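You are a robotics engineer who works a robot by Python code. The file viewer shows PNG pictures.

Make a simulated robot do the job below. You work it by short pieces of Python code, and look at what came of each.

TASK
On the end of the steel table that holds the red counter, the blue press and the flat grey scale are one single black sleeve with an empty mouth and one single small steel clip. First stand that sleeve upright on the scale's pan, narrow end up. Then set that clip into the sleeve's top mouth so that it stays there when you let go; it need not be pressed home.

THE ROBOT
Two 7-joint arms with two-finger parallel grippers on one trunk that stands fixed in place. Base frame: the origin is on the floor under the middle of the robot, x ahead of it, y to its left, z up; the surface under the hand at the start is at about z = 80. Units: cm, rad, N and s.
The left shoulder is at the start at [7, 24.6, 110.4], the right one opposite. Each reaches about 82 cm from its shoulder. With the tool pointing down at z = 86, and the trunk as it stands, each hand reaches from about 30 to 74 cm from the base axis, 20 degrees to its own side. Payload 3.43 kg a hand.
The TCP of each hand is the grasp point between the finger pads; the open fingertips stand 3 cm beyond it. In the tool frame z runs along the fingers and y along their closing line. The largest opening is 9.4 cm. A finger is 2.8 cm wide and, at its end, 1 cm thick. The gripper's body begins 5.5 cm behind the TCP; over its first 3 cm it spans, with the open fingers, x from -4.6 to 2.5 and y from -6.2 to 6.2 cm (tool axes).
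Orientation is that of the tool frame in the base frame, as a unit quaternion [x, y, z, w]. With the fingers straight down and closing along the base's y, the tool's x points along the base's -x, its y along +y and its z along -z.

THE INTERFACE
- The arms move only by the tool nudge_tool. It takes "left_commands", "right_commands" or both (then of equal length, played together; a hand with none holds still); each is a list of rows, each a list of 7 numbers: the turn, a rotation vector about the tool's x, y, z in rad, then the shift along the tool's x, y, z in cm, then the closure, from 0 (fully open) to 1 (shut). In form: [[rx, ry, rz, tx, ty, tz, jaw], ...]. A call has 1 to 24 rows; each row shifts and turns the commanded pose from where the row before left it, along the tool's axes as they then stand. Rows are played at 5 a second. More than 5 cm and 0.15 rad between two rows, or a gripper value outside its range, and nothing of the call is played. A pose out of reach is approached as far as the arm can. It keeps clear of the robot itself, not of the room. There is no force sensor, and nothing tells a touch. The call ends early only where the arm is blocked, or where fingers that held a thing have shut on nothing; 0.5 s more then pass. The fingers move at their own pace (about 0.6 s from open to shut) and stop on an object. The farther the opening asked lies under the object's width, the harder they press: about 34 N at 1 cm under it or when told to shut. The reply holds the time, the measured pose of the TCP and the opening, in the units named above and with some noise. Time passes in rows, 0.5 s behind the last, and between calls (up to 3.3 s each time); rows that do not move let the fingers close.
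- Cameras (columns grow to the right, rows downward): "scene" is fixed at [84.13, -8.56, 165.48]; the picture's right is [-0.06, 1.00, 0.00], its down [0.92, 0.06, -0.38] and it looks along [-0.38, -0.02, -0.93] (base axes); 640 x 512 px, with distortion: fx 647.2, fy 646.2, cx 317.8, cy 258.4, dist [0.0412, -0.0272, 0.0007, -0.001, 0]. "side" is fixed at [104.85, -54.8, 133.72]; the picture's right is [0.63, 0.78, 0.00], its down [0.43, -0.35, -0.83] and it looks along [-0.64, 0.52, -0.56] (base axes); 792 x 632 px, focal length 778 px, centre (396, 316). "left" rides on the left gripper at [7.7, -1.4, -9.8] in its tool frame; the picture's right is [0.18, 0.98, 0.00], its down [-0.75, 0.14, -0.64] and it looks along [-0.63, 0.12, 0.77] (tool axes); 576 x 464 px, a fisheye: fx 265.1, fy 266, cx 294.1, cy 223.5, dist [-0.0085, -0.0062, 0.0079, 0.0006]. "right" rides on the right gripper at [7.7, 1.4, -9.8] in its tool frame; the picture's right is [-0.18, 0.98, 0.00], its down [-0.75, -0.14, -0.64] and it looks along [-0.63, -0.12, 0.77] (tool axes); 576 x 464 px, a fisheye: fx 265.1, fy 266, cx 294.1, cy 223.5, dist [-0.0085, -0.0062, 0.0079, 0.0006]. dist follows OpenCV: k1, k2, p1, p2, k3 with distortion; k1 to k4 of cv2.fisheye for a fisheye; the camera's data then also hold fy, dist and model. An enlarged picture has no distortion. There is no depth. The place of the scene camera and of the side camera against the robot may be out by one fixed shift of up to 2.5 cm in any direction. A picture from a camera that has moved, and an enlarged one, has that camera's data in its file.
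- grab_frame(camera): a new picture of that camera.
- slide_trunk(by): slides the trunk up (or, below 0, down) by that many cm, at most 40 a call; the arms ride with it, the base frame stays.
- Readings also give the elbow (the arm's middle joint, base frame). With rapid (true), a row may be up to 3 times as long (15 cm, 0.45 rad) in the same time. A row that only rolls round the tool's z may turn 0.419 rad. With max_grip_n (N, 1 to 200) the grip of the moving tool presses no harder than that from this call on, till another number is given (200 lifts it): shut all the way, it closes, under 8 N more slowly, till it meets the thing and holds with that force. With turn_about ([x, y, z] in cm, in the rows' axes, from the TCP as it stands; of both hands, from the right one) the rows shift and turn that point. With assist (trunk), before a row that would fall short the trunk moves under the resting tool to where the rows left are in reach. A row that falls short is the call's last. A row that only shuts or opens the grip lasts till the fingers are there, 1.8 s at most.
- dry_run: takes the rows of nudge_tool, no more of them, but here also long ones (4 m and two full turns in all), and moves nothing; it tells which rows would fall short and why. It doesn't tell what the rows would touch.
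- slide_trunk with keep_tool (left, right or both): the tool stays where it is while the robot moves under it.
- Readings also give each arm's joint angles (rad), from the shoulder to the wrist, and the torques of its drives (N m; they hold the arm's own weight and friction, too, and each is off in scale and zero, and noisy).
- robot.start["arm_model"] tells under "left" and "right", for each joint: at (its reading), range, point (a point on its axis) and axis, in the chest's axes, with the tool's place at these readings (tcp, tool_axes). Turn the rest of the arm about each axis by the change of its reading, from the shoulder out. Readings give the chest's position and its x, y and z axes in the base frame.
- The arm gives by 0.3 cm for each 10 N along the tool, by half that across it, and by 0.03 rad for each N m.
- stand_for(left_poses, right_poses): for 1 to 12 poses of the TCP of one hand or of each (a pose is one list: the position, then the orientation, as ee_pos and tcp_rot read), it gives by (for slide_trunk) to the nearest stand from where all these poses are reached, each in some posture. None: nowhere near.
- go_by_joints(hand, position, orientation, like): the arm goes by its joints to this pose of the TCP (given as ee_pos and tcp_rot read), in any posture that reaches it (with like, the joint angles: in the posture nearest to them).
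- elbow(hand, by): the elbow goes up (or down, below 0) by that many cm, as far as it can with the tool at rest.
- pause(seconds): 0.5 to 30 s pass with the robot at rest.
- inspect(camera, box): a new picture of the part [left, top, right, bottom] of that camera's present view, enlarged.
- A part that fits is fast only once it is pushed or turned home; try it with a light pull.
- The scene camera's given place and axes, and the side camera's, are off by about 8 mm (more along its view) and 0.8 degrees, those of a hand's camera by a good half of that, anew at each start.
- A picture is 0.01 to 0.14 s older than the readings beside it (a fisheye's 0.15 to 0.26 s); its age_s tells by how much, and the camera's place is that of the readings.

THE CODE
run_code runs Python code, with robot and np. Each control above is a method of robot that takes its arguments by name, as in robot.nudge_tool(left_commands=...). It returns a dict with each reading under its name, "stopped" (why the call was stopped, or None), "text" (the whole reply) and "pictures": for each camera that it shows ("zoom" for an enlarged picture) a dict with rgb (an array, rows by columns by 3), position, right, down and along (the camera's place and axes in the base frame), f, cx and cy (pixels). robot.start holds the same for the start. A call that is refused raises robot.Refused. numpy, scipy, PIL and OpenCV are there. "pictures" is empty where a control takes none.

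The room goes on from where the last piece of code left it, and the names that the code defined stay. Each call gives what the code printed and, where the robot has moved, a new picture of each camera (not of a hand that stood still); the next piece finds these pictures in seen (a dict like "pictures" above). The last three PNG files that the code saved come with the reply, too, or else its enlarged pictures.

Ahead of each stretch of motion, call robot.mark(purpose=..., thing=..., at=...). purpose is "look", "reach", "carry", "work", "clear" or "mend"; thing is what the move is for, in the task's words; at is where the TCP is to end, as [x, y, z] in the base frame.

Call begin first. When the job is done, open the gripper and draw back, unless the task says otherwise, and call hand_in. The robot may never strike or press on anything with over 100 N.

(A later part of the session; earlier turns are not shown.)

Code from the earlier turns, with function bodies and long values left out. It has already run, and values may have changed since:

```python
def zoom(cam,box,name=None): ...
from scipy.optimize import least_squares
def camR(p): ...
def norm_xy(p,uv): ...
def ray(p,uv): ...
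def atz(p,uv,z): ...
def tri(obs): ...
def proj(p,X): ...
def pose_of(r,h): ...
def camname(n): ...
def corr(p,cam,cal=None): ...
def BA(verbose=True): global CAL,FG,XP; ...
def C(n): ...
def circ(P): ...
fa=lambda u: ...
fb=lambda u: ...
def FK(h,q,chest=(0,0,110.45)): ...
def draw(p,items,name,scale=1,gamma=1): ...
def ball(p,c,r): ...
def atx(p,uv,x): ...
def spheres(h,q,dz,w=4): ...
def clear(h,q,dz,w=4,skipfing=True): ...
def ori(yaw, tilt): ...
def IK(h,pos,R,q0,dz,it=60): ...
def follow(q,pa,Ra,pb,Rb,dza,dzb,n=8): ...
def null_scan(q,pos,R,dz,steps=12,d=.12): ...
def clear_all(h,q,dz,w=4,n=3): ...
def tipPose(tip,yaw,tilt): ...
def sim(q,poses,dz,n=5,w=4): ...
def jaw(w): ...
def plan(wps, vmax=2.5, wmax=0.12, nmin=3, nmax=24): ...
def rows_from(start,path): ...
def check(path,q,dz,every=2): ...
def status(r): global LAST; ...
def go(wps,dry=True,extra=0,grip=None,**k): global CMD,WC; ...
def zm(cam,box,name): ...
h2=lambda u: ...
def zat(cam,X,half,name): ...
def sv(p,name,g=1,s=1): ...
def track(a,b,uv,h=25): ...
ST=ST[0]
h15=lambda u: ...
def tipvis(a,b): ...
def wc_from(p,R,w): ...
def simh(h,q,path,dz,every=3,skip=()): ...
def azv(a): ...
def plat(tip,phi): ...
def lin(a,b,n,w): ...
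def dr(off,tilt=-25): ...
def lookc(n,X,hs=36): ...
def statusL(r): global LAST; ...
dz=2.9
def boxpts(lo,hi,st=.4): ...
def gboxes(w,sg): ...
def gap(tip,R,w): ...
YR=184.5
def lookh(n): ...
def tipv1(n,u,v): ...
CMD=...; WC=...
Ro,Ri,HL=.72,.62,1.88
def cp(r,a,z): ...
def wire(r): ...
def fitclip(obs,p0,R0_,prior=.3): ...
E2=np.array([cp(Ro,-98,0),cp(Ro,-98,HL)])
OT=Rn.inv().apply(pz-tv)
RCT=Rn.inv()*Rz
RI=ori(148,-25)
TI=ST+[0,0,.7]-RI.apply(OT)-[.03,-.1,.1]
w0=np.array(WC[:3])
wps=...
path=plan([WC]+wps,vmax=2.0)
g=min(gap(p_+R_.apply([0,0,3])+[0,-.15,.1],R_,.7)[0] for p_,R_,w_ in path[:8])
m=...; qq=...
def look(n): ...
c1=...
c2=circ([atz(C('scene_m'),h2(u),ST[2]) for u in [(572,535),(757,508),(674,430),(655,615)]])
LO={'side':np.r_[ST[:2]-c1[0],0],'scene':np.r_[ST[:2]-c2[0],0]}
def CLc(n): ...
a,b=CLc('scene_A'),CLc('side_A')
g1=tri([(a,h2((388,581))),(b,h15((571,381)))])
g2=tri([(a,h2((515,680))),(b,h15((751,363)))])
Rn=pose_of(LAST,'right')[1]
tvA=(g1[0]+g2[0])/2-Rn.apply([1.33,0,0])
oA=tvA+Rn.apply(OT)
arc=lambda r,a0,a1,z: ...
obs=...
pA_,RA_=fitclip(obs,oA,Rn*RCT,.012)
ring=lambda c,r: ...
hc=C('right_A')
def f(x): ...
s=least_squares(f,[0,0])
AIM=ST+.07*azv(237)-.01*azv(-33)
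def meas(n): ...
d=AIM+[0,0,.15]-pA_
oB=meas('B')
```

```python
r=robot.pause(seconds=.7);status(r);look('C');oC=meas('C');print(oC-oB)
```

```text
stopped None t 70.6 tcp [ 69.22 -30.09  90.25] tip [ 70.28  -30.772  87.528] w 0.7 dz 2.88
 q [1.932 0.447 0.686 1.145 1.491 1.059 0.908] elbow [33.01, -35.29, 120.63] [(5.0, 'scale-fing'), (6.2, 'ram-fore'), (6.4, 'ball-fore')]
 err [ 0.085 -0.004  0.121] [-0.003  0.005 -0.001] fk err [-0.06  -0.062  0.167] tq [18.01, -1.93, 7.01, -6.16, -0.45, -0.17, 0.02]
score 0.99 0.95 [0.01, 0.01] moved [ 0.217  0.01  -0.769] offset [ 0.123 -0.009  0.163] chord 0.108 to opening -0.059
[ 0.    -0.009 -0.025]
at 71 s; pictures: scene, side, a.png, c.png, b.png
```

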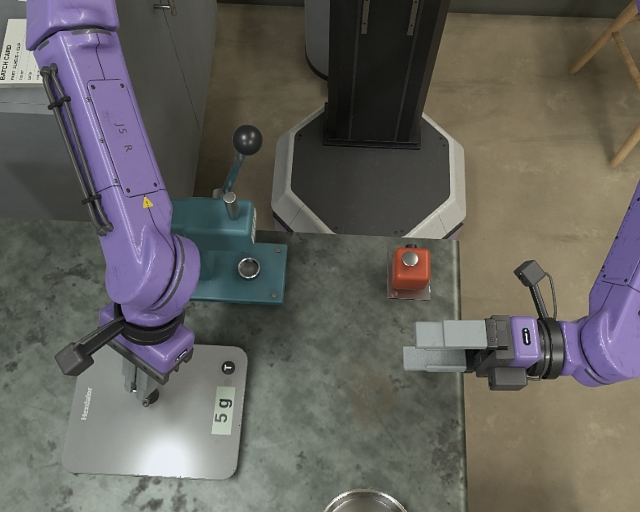

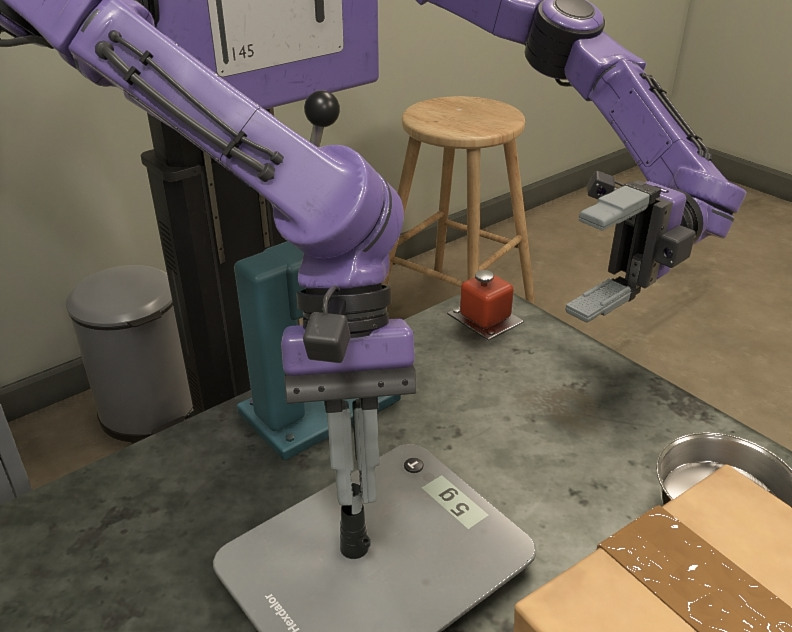

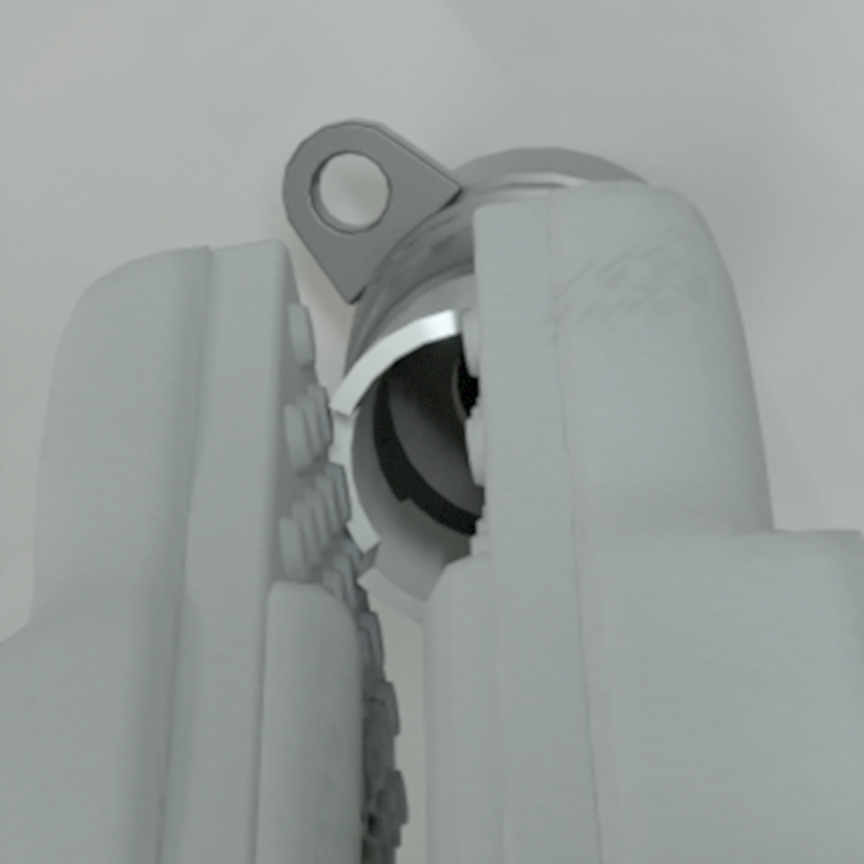

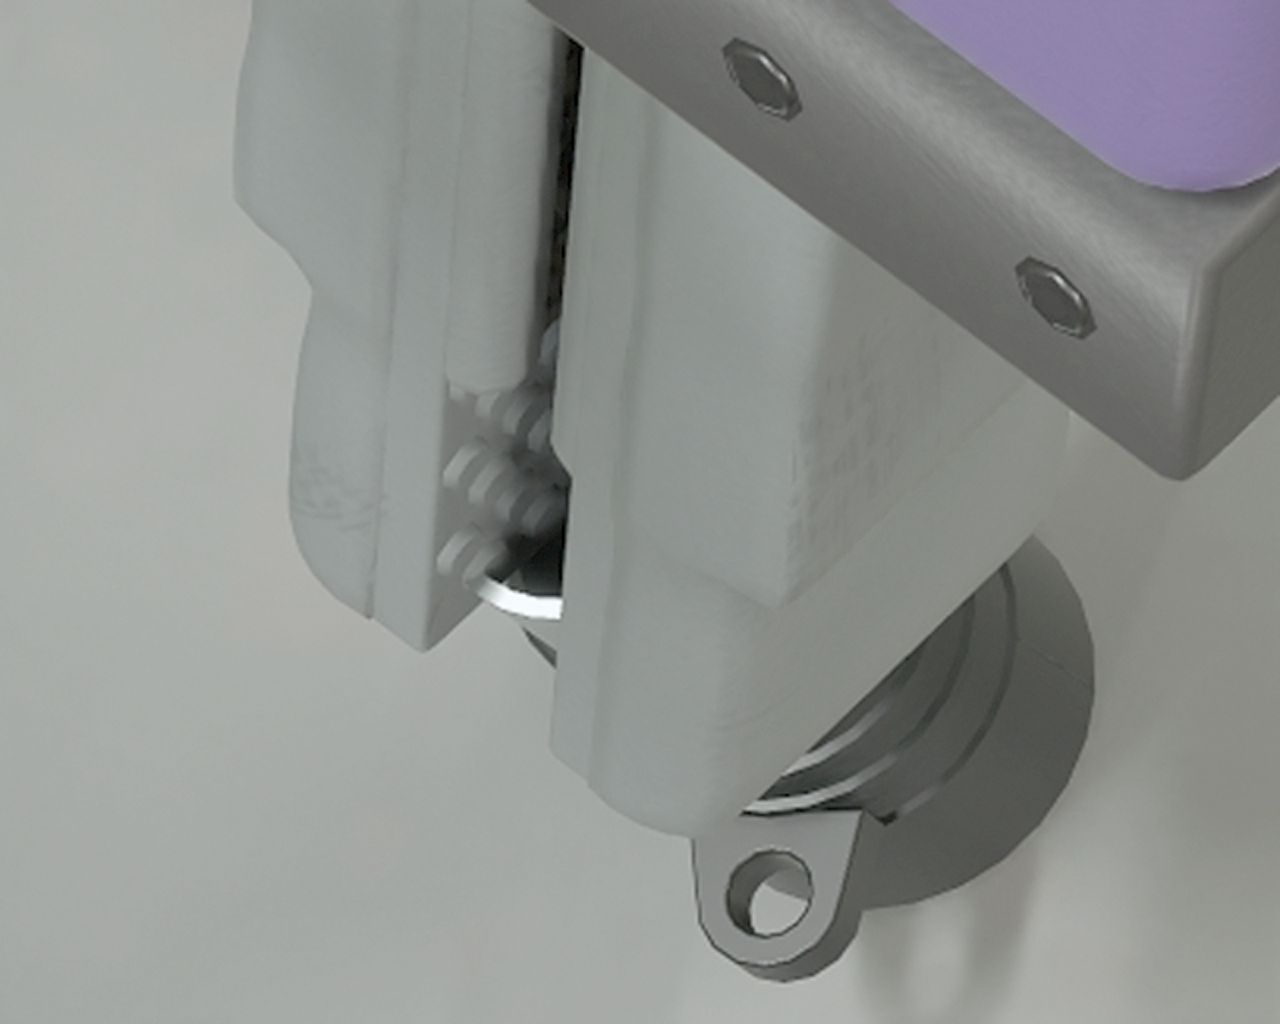

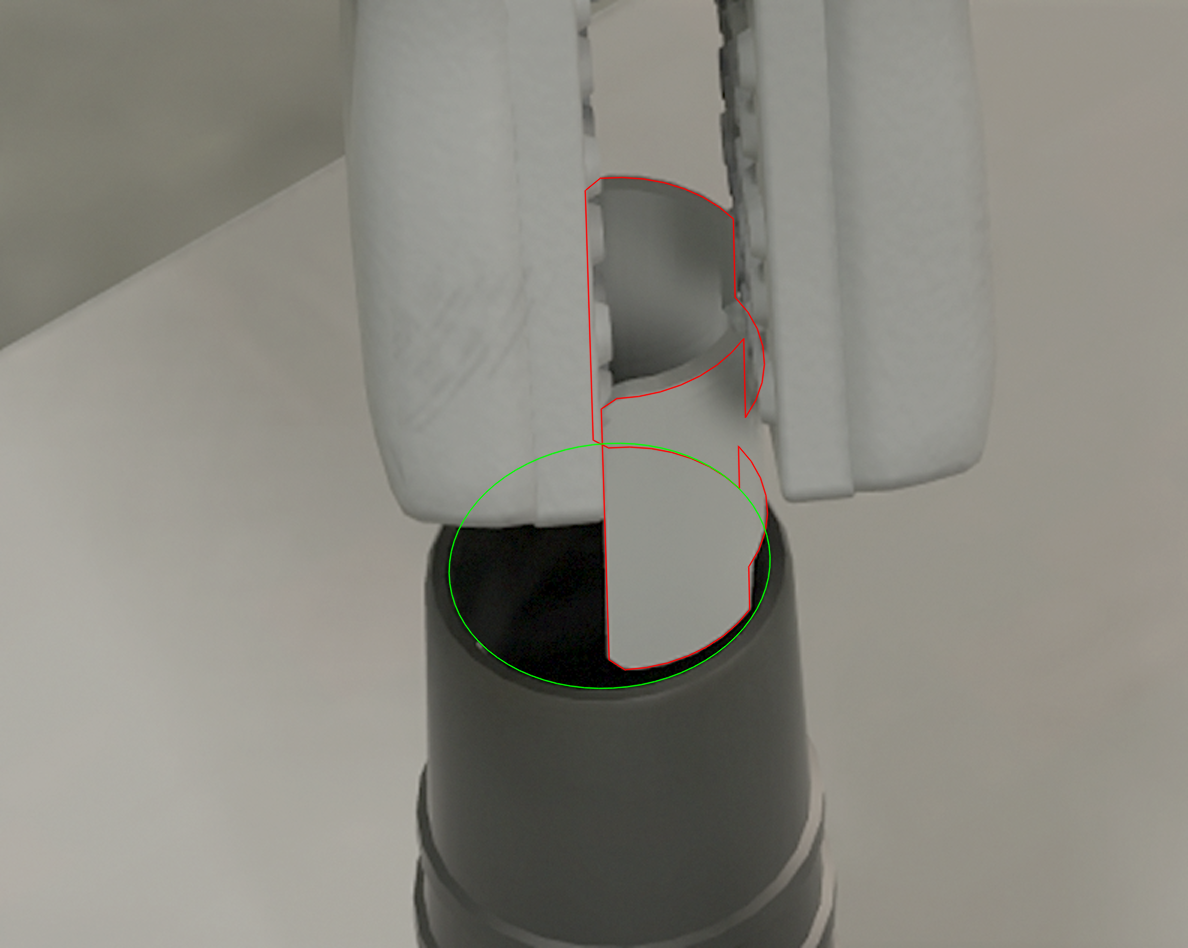

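```python
def steps(ds,w=0):
    global CMD,WC
    path=[];t=np.array(WC[:3])
    for d in ds: t=t+d;path.append((*tipPose(t,WC[3],WC[4]),w))
    r=robot.nudge_tool(right_commands=rows_from(CMD,path));CMD=path[-1][:2];WC=[*t,WC[3],WC[4],w];status(r);return r
steps([[-.11,-.035,-.03],[0,0,-.13],[0,0,-.13]]);look('D');oD=meas('D')
```

```text
stopped None t 71.6 tcp [ 68.97 -30.24  89.96] tip [ 70.03  -30.922  87.238] w 0.7 dz 2.88
 q [1.93  0.45  0.682 1.155 1.485 1.051 0.92 ] elbow [32.97, -35.55, 120.75] [(4.6, 'scale-fing'), (5.9, 'ram-fore'), (6.1, 'col-fore')]
 err [-0.055 -0.119  0.121] [-0.003  0.005 -0.001] fk err [-0.005  0.048  0.059] tq [17.43, -1.71, 6.73, -5.8, -0.56, -0.27, 0.04]
score 0.99 0.94 [0.01, 0.01] moved [ 0.047 -0.068 -1.114] offset [-0.048 -0.088 -0.181] chord 0.008 to opening 0.099
at 72 s; pictures: scene, right, side, a.png, c.png, b.png
```

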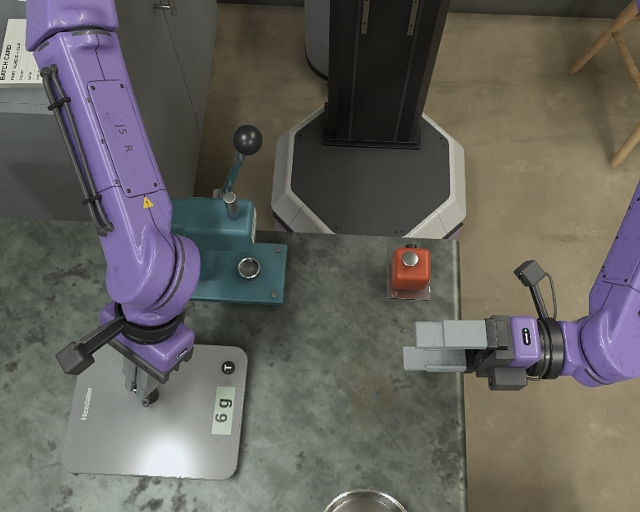

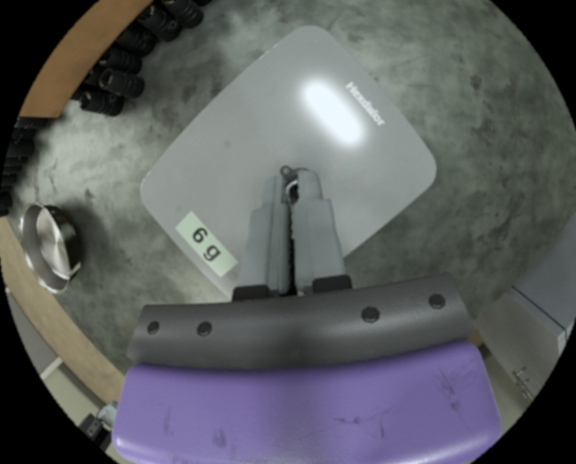

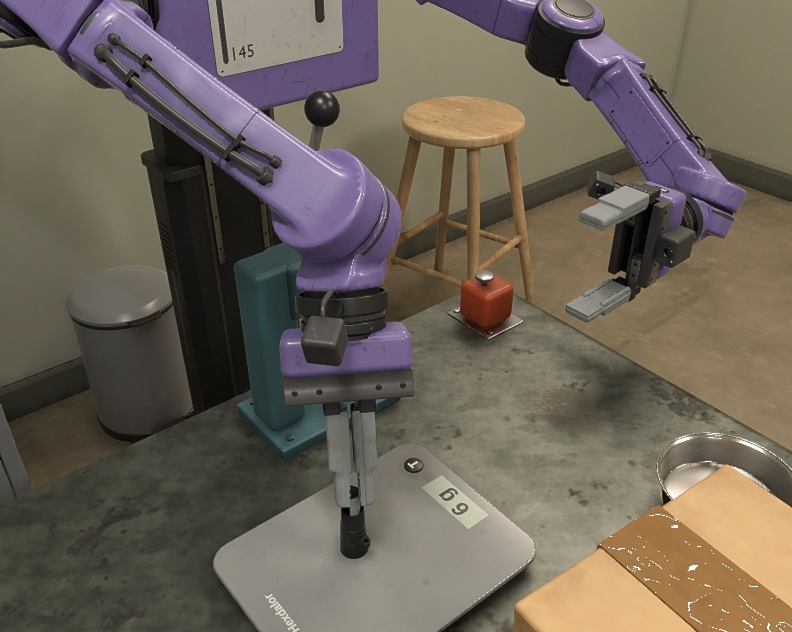

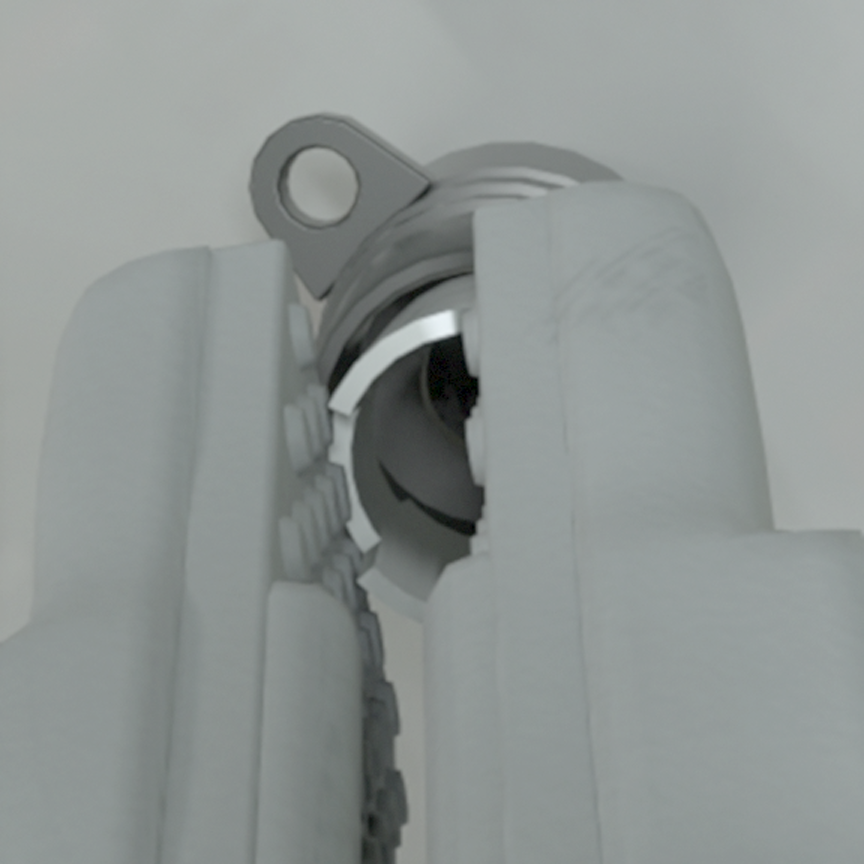

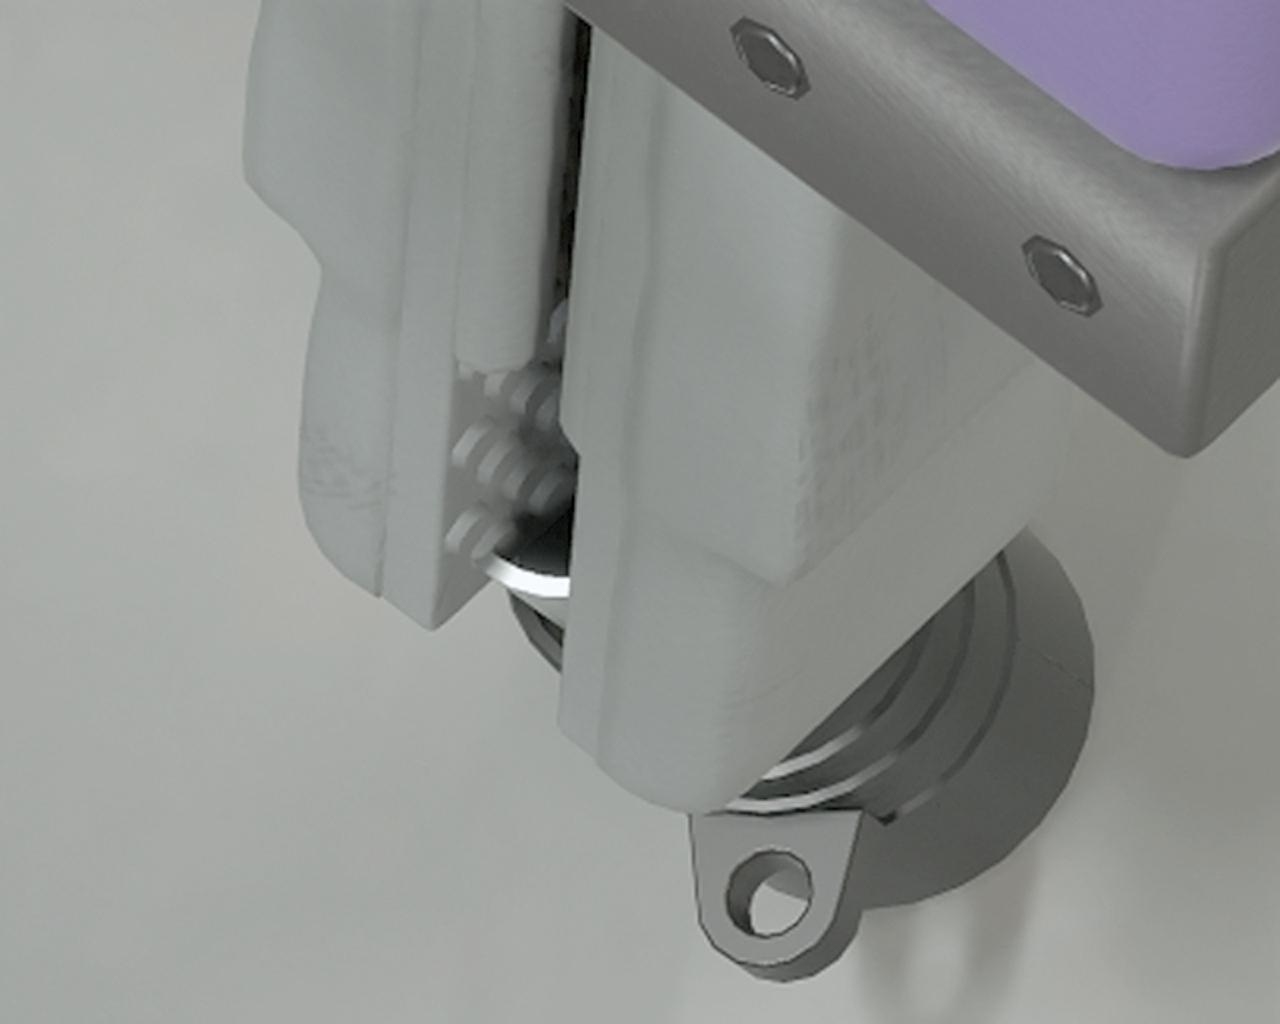

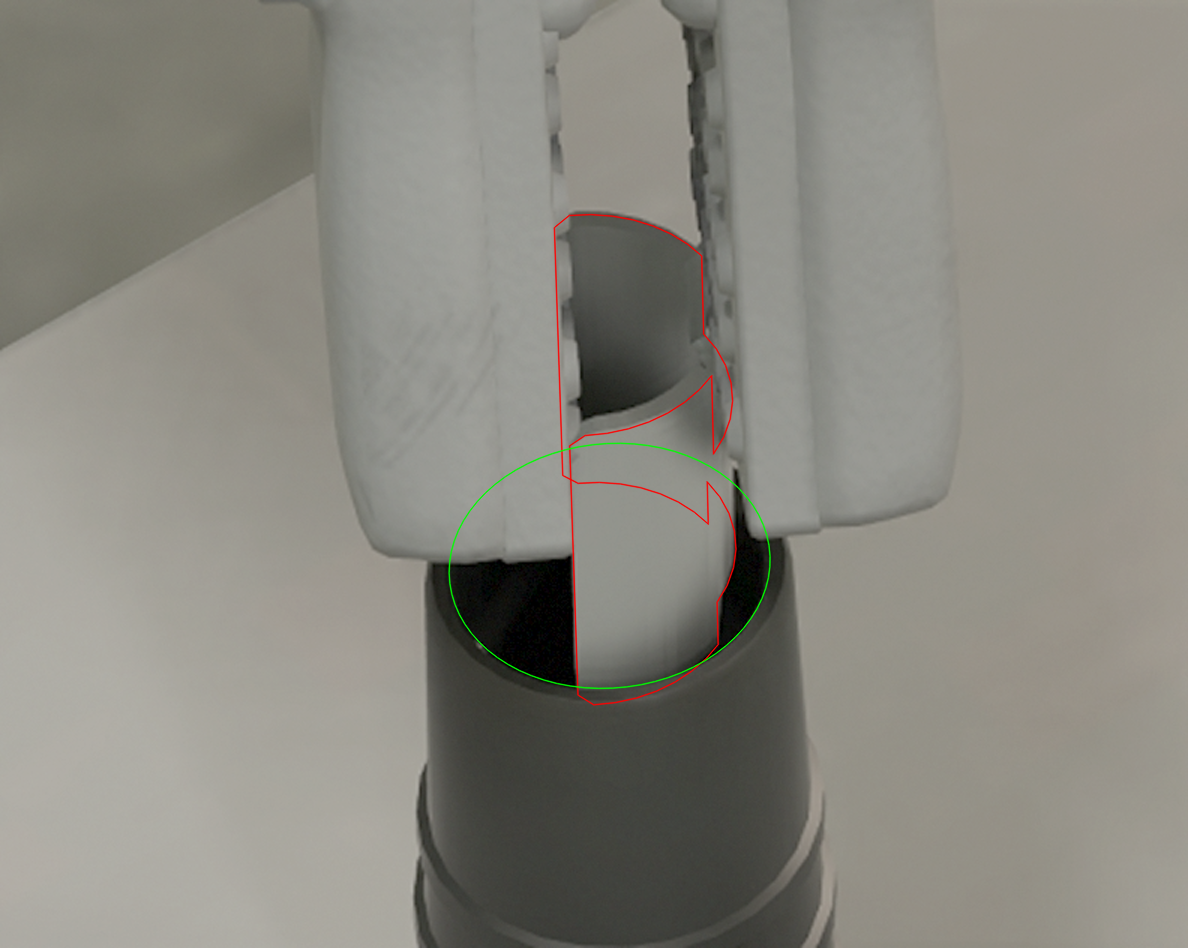

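```python
steps([[0,.01,-.15],[0,.01,-.15]]);look('E');oE=meas('E')
```

```text
stopped None t 72.3 tcp [ 69.1  -30.1   89.57] tip [ 70.159 -30.782  86.847] w 0.7 dz 2.88
 q [1.92  0.447 0.686 1.145 1.485 1.049 0.92 ] elbow [33.25, -35.72, 120.33] [(4.3, 'scale-fing'), (5.8, 'ram-fore'), (5.9, 'col-fore')]
 err [0.075 0.001 0.031] [-0.003  0.005 -0.003] fk err [-0.026 -0.057  0.178] tq [17.56, -2.37, 7.19, -6.48, -0.49, -0.24, 0.07]
score 0.99 0.93 [0.01, 0.01] moved [ 0.158  0.006 -1.424] offset [ 0.064 -0.013 -0.491] chord 0.06 to opening -0.024
at 72 s; pictures: scene, right, side, a.png, c.png, b.png
```

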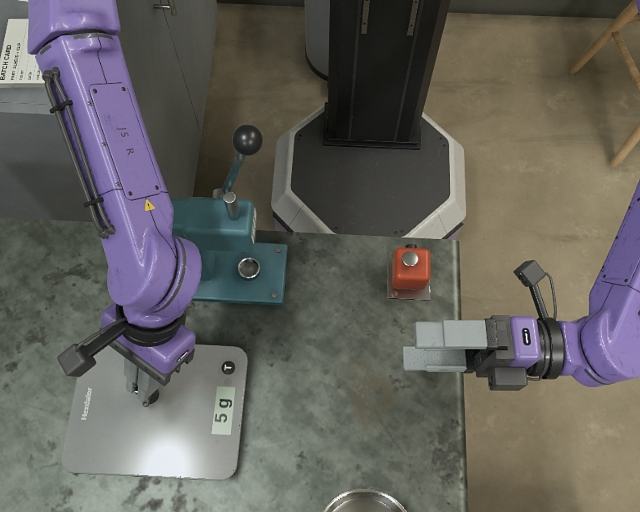

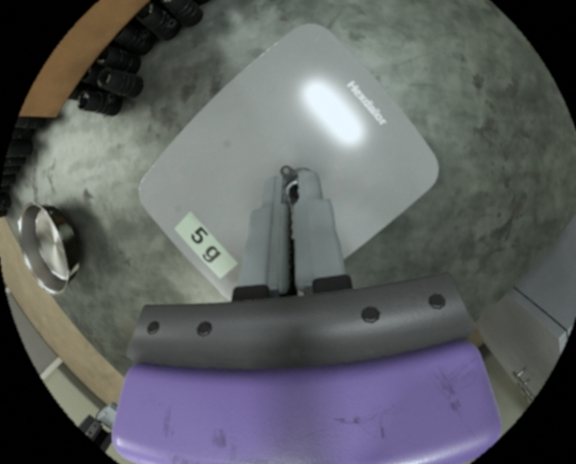

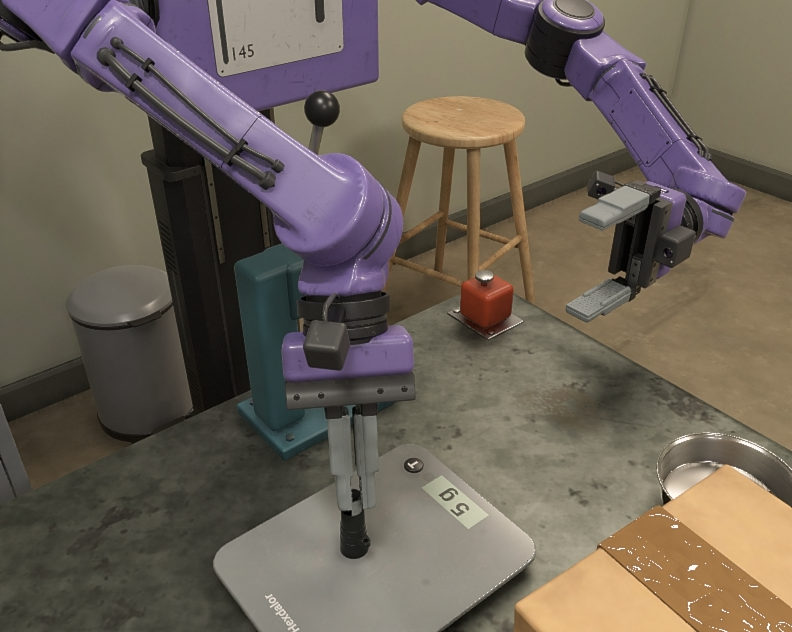

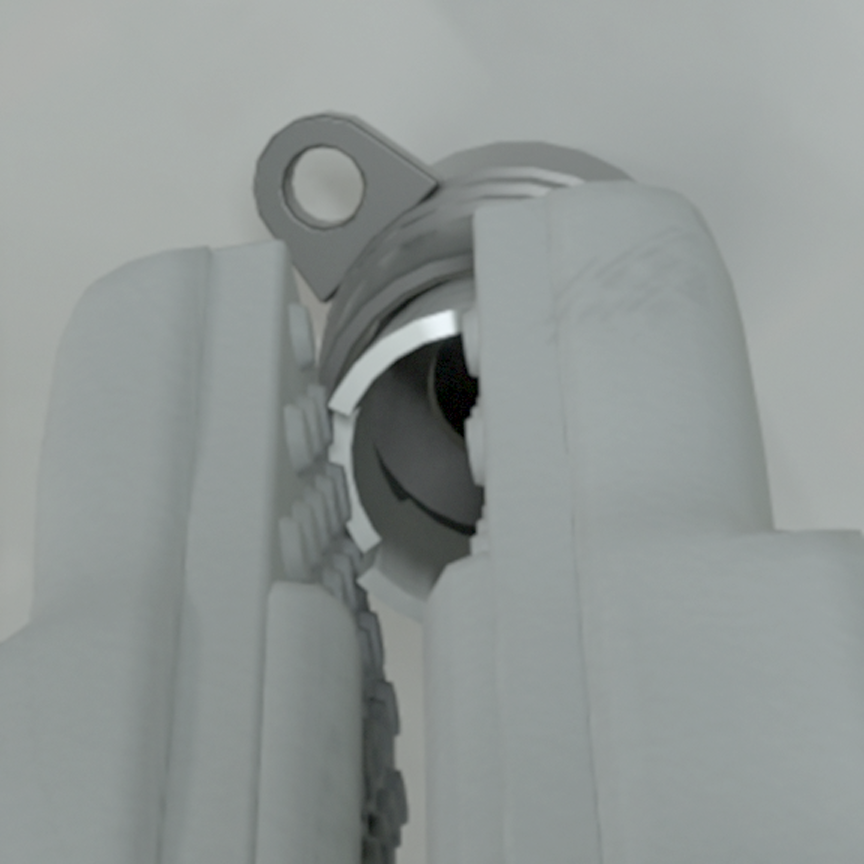

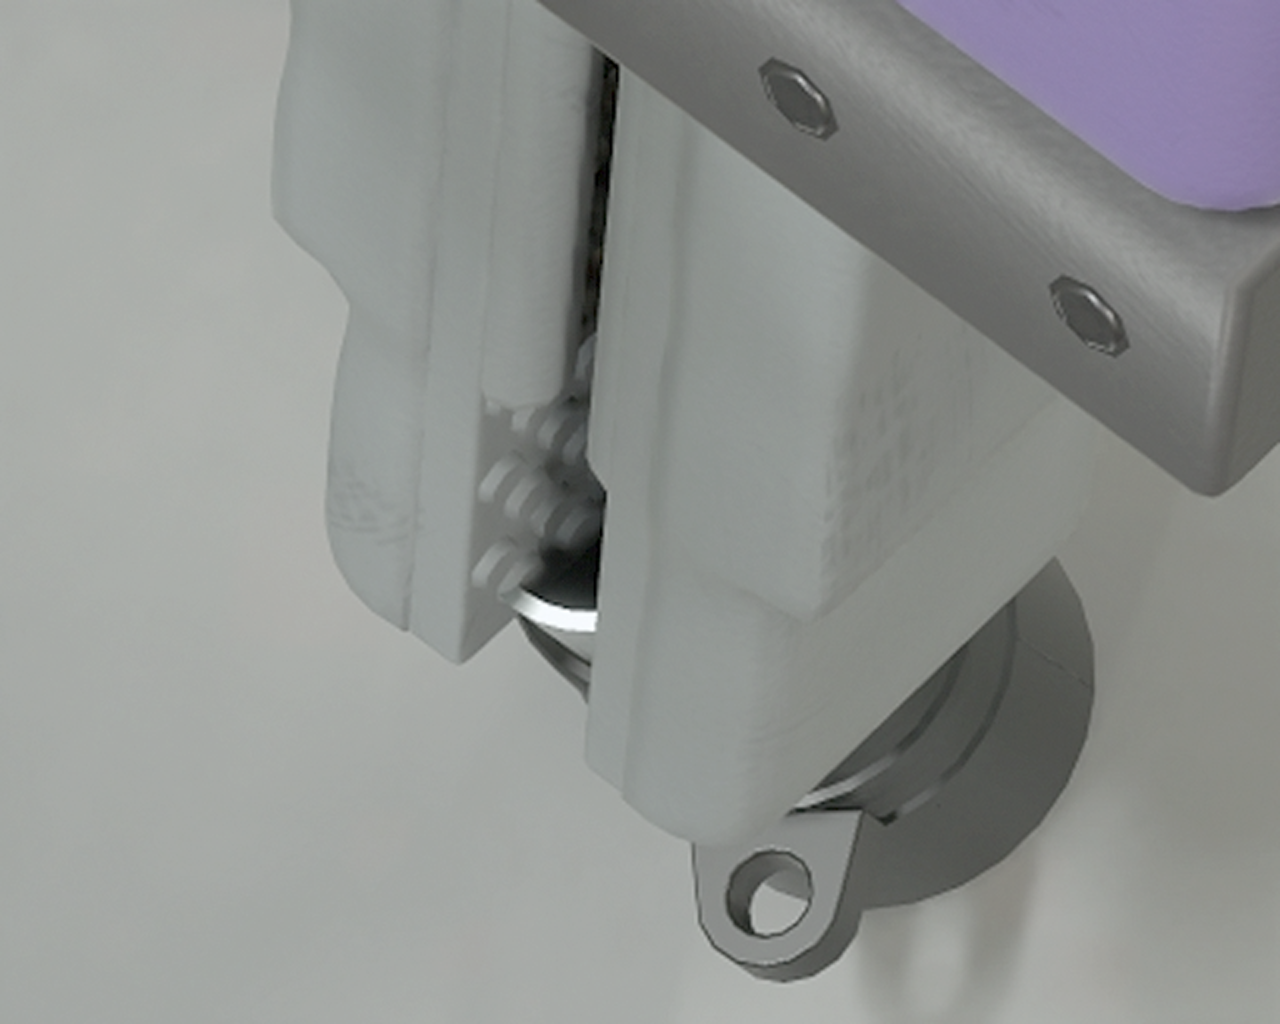

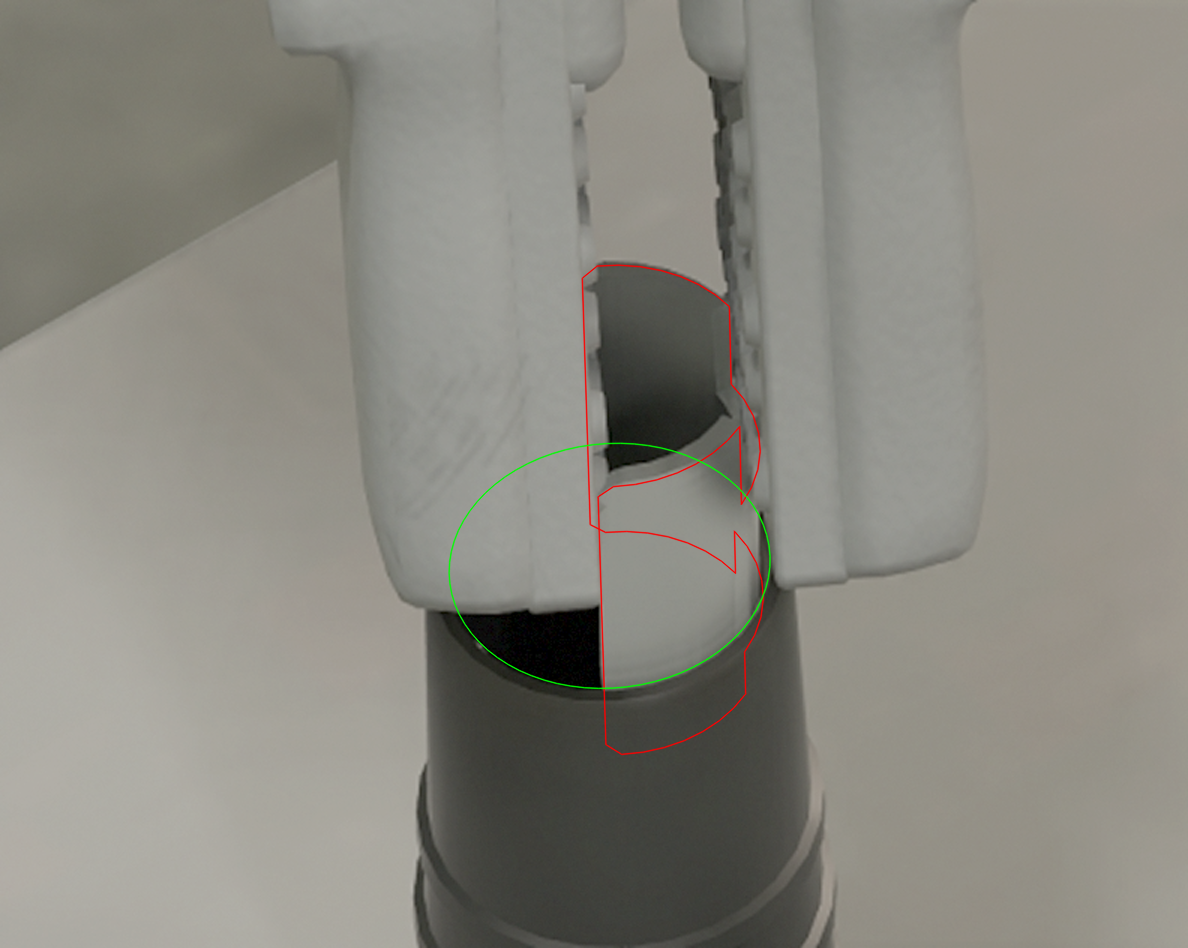

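```python
robot.mark(purpose='clear',thing='small steel clip',at=[float(v) for v in tipPose(np.array(WC[:3])+[-1,-4,12],148,-25)[0]])
r=robot.nudge_tool(right_commands=[[0,0,0,0,0,0,jaw(3.0)]]);WC[5]=3.0;status(r);look('F')
```

```text
stopped None t 72.8 tcp [ 69.07 -30.12  89.65] tip [ 70.13  -30.802  86.928] w 3.03 dz 2.88
 q [1.922 0.447 0.684 1.15  1.484 1.047 0.923] elbow [33.25, -35.52, 120.41] [(4.3, 'scale-fing'), (5.7, 'ram-fore'), (5.8, 'col-fore')]
 err [ 0.045 -0.019  0.111] [-0.003  0.005 -0.001] fk err [-0.061  0.028  0.069] tq [17.95, -1.48, 6.92, -6.0, -0.47, -0.14, 0.04]
at 73 s; pictures: scene, right, side, a.png, b.png, c.png
```

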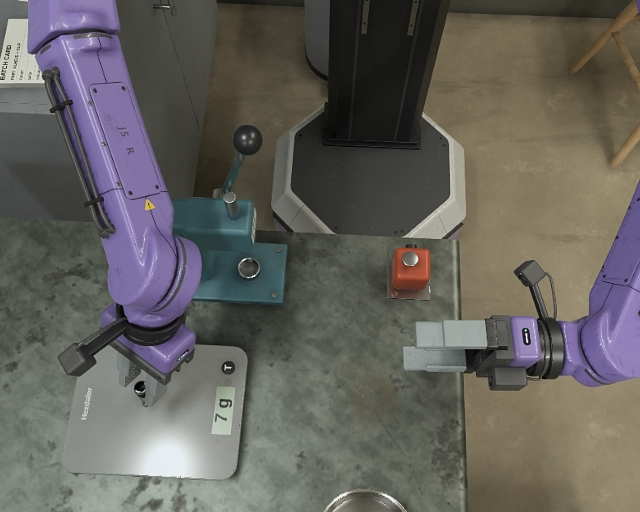

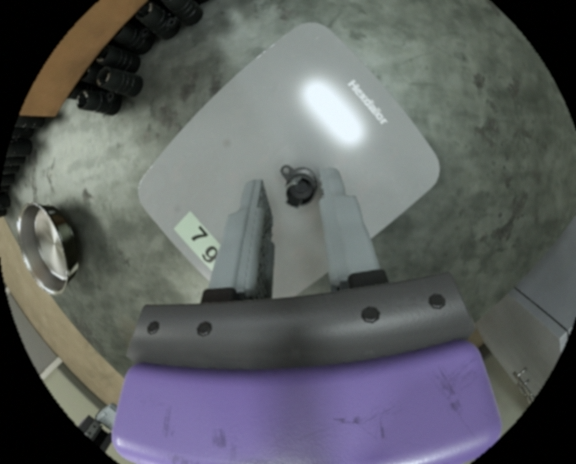

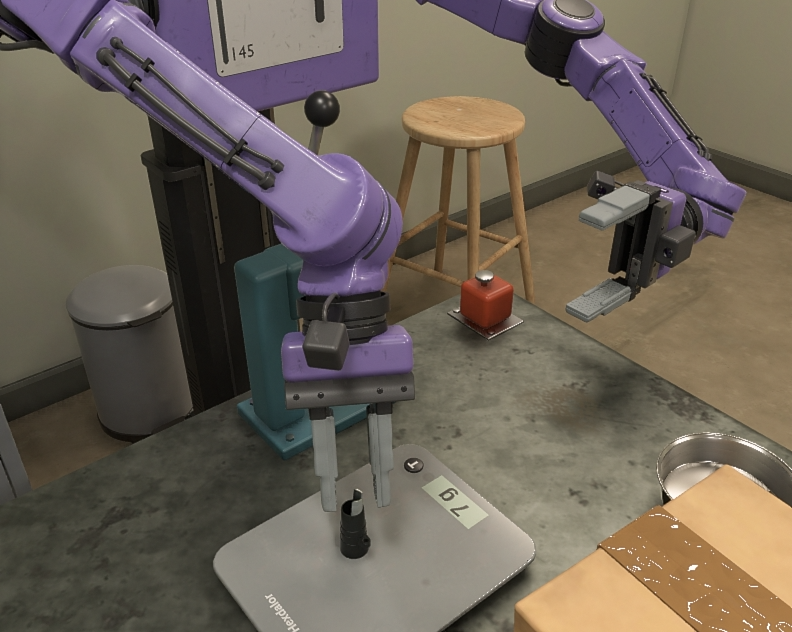

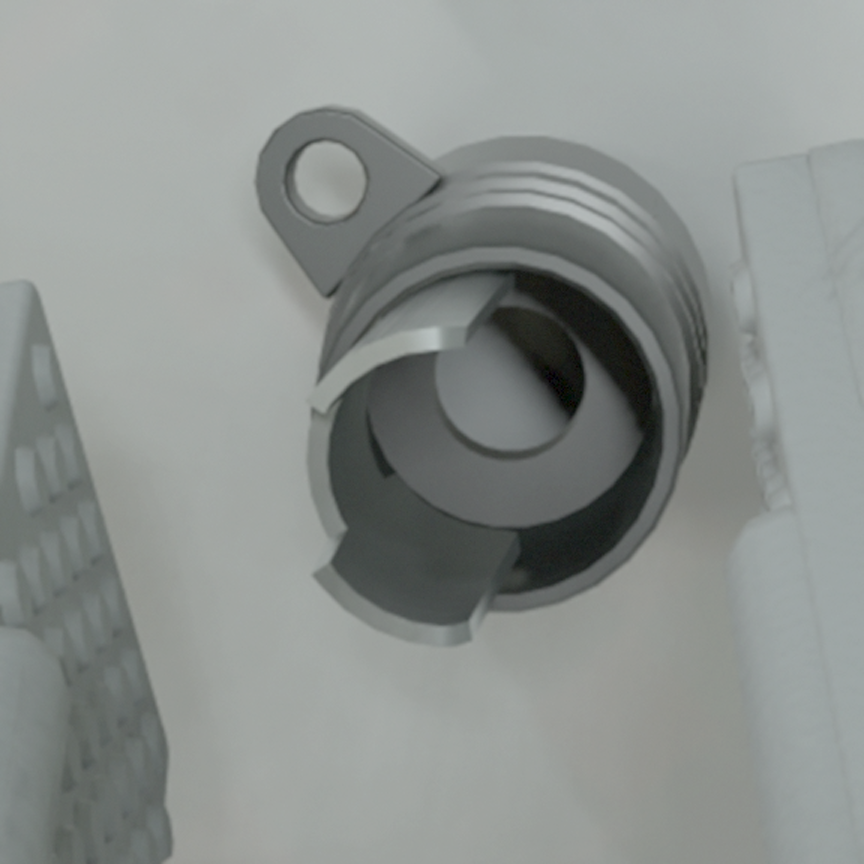

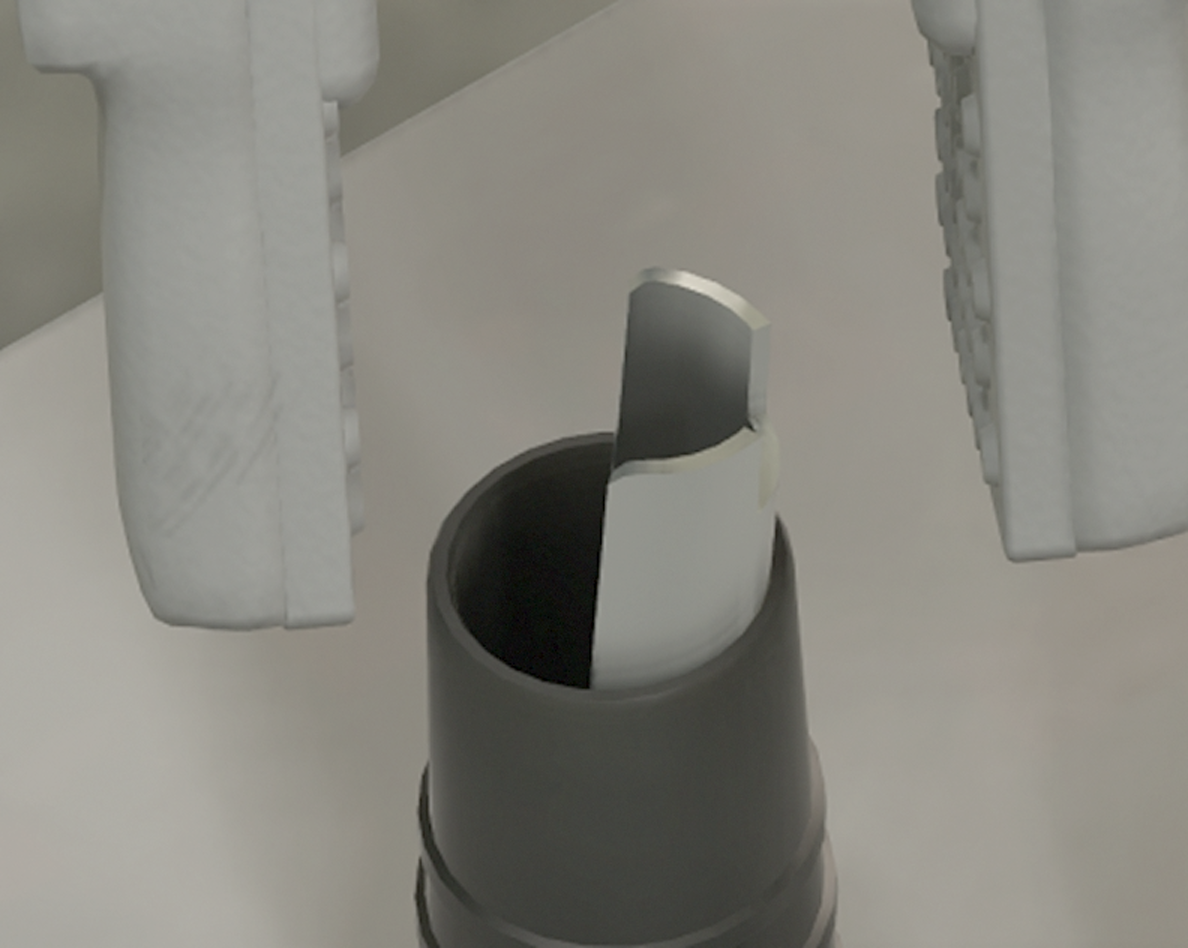

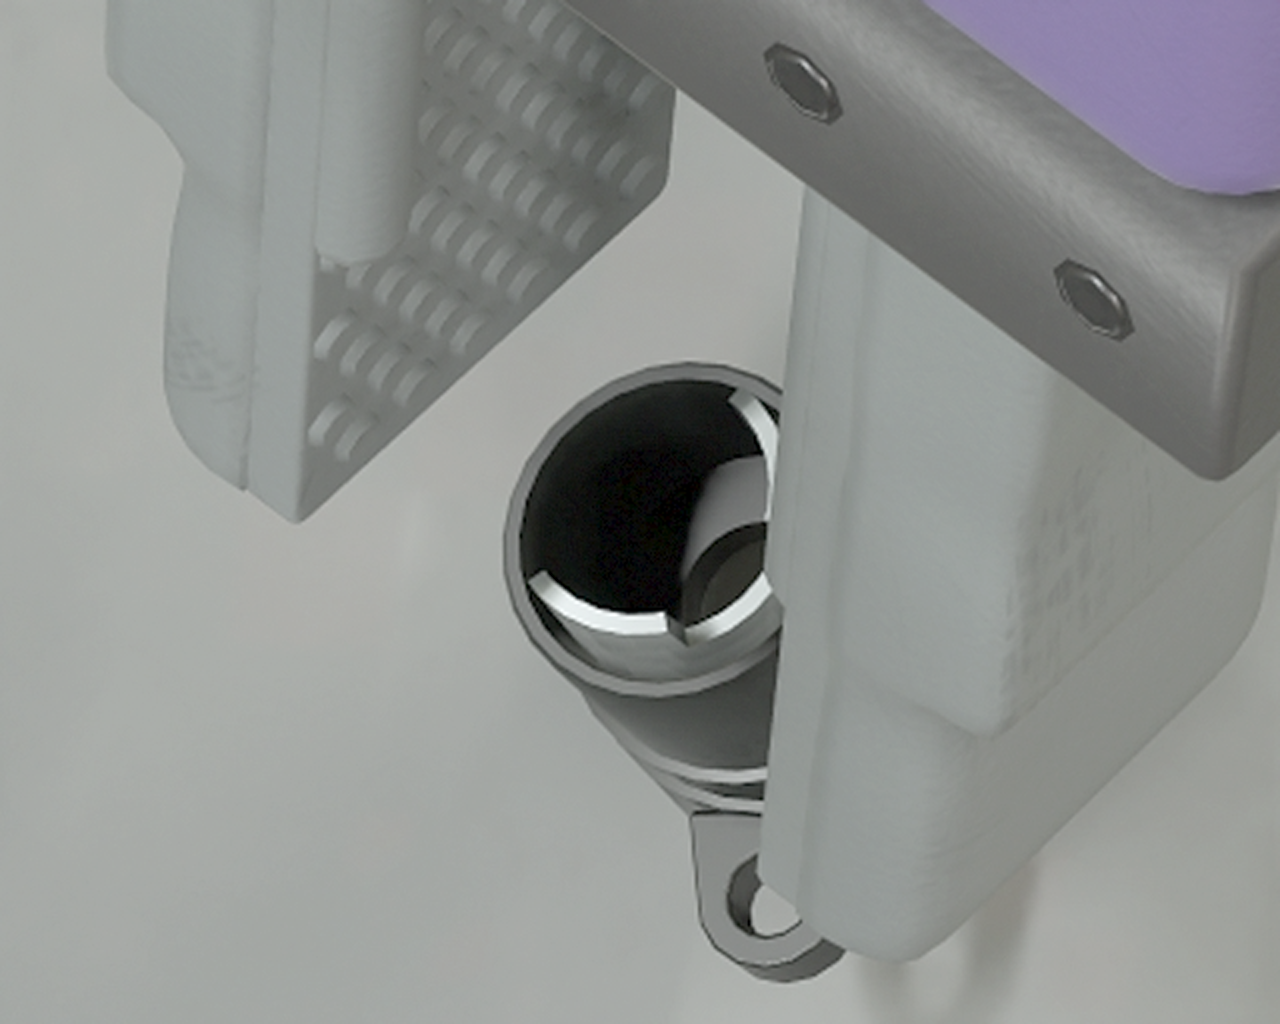

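```python
r=robot.pause(seconds=1.5);status(r);look('G')
print(track('side_F','side_G',h15((700,320)),45),h15((700,320)))
a,b=CLc('scene_F'),CLc('side_F')
obs=[(b,cp(Ro,33,HL),h15((771,322))),(b,cp(Ro,-98,HL-.07),h15((608,485))),(b,E2,h15((592,680))),(a,cp(Ro,-33,HL),h2((667,633))),(a,cp(Ro,-98,HL-.07),h2((528,582))),(a,cp(Ro,98,HL-.07),h2((742,388)))]
obs+=[(b,arc(Ro,-95,-30,HL),h15(u)) for u in[(650,473),(700,467)]]+[(b,arc(Ro,95,30,HL),h15(u)) for u in[(660,266),(720,283)]]
pF,RF=fitclip(obs,oE,RA_,.3);print(pF-ST,'tilt',np.degrees(np.arccos(RF.apply([0,0,1])[2])))
for t in(-92,-33,33,92): 
    P=pF+RF.apply(cp(Ro,t,0))-ST;print(t,'depth',round(-P[2],3),'radius',round(np.hypot(*P[:2]),3))
P=pF+RF.apply(cp(Ro,0,.3))-ST;print('bridge',-P[2],np.hypot(*P[:2]))
```

```text
stopped None t 74.3 tcp [ 69.09 -30.13  89.63] tip [ 70.15  -30.812  86.908] w 3.03 dz 2.88
 q [1.92  0.447 0.684 1.148 1.485 1.047 0.922] elbow [33.16, -35.34, 120.33] [(4.2, 'scale-fing'), (5.7, 'ram-fore'), (5.8, 'col-fore')]
 err [ 0.065 -0.029  0.091] [-0.003  0.005 -0.001] fk err [-0.086 -0.008  0.008] tq [17.87, -2.55, 6.88, -6.04, -0.46, -0.15, -0.01]
((np.float32(466.5244), np.float32(213.16223)), 0.9993981719017029) (466.5, 213.16666666666666)
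fit res(0.1mm) [ 0.7  0.8  1.5 -1.6 -0.4 -1.2 -1.  -0.1 -0.6 -0.3 -1.1 -1.  -1.  -0.   0.1 -0.3  0.  -0.4]
 origin [ 70.142 -31.102  86.047] axis [0.016 0.114 0.993] back az 49.199592429730465 sd [0.015 0.015 0.008 0.008 0.008 0.006]
[ 0.03   0.005 -0.589] tilt 6.589652464641498
-92 depth 0.542 radius 0.737
-33 depth 0.623 radius 0.749
33 depth 0.671 radius 0.725
92 depth 0.631 radius 0.699
bridge 0.36033451510473924 0.769130405571207
at 74 s; pictures: scene, side, a.png, b.png, c.png
```

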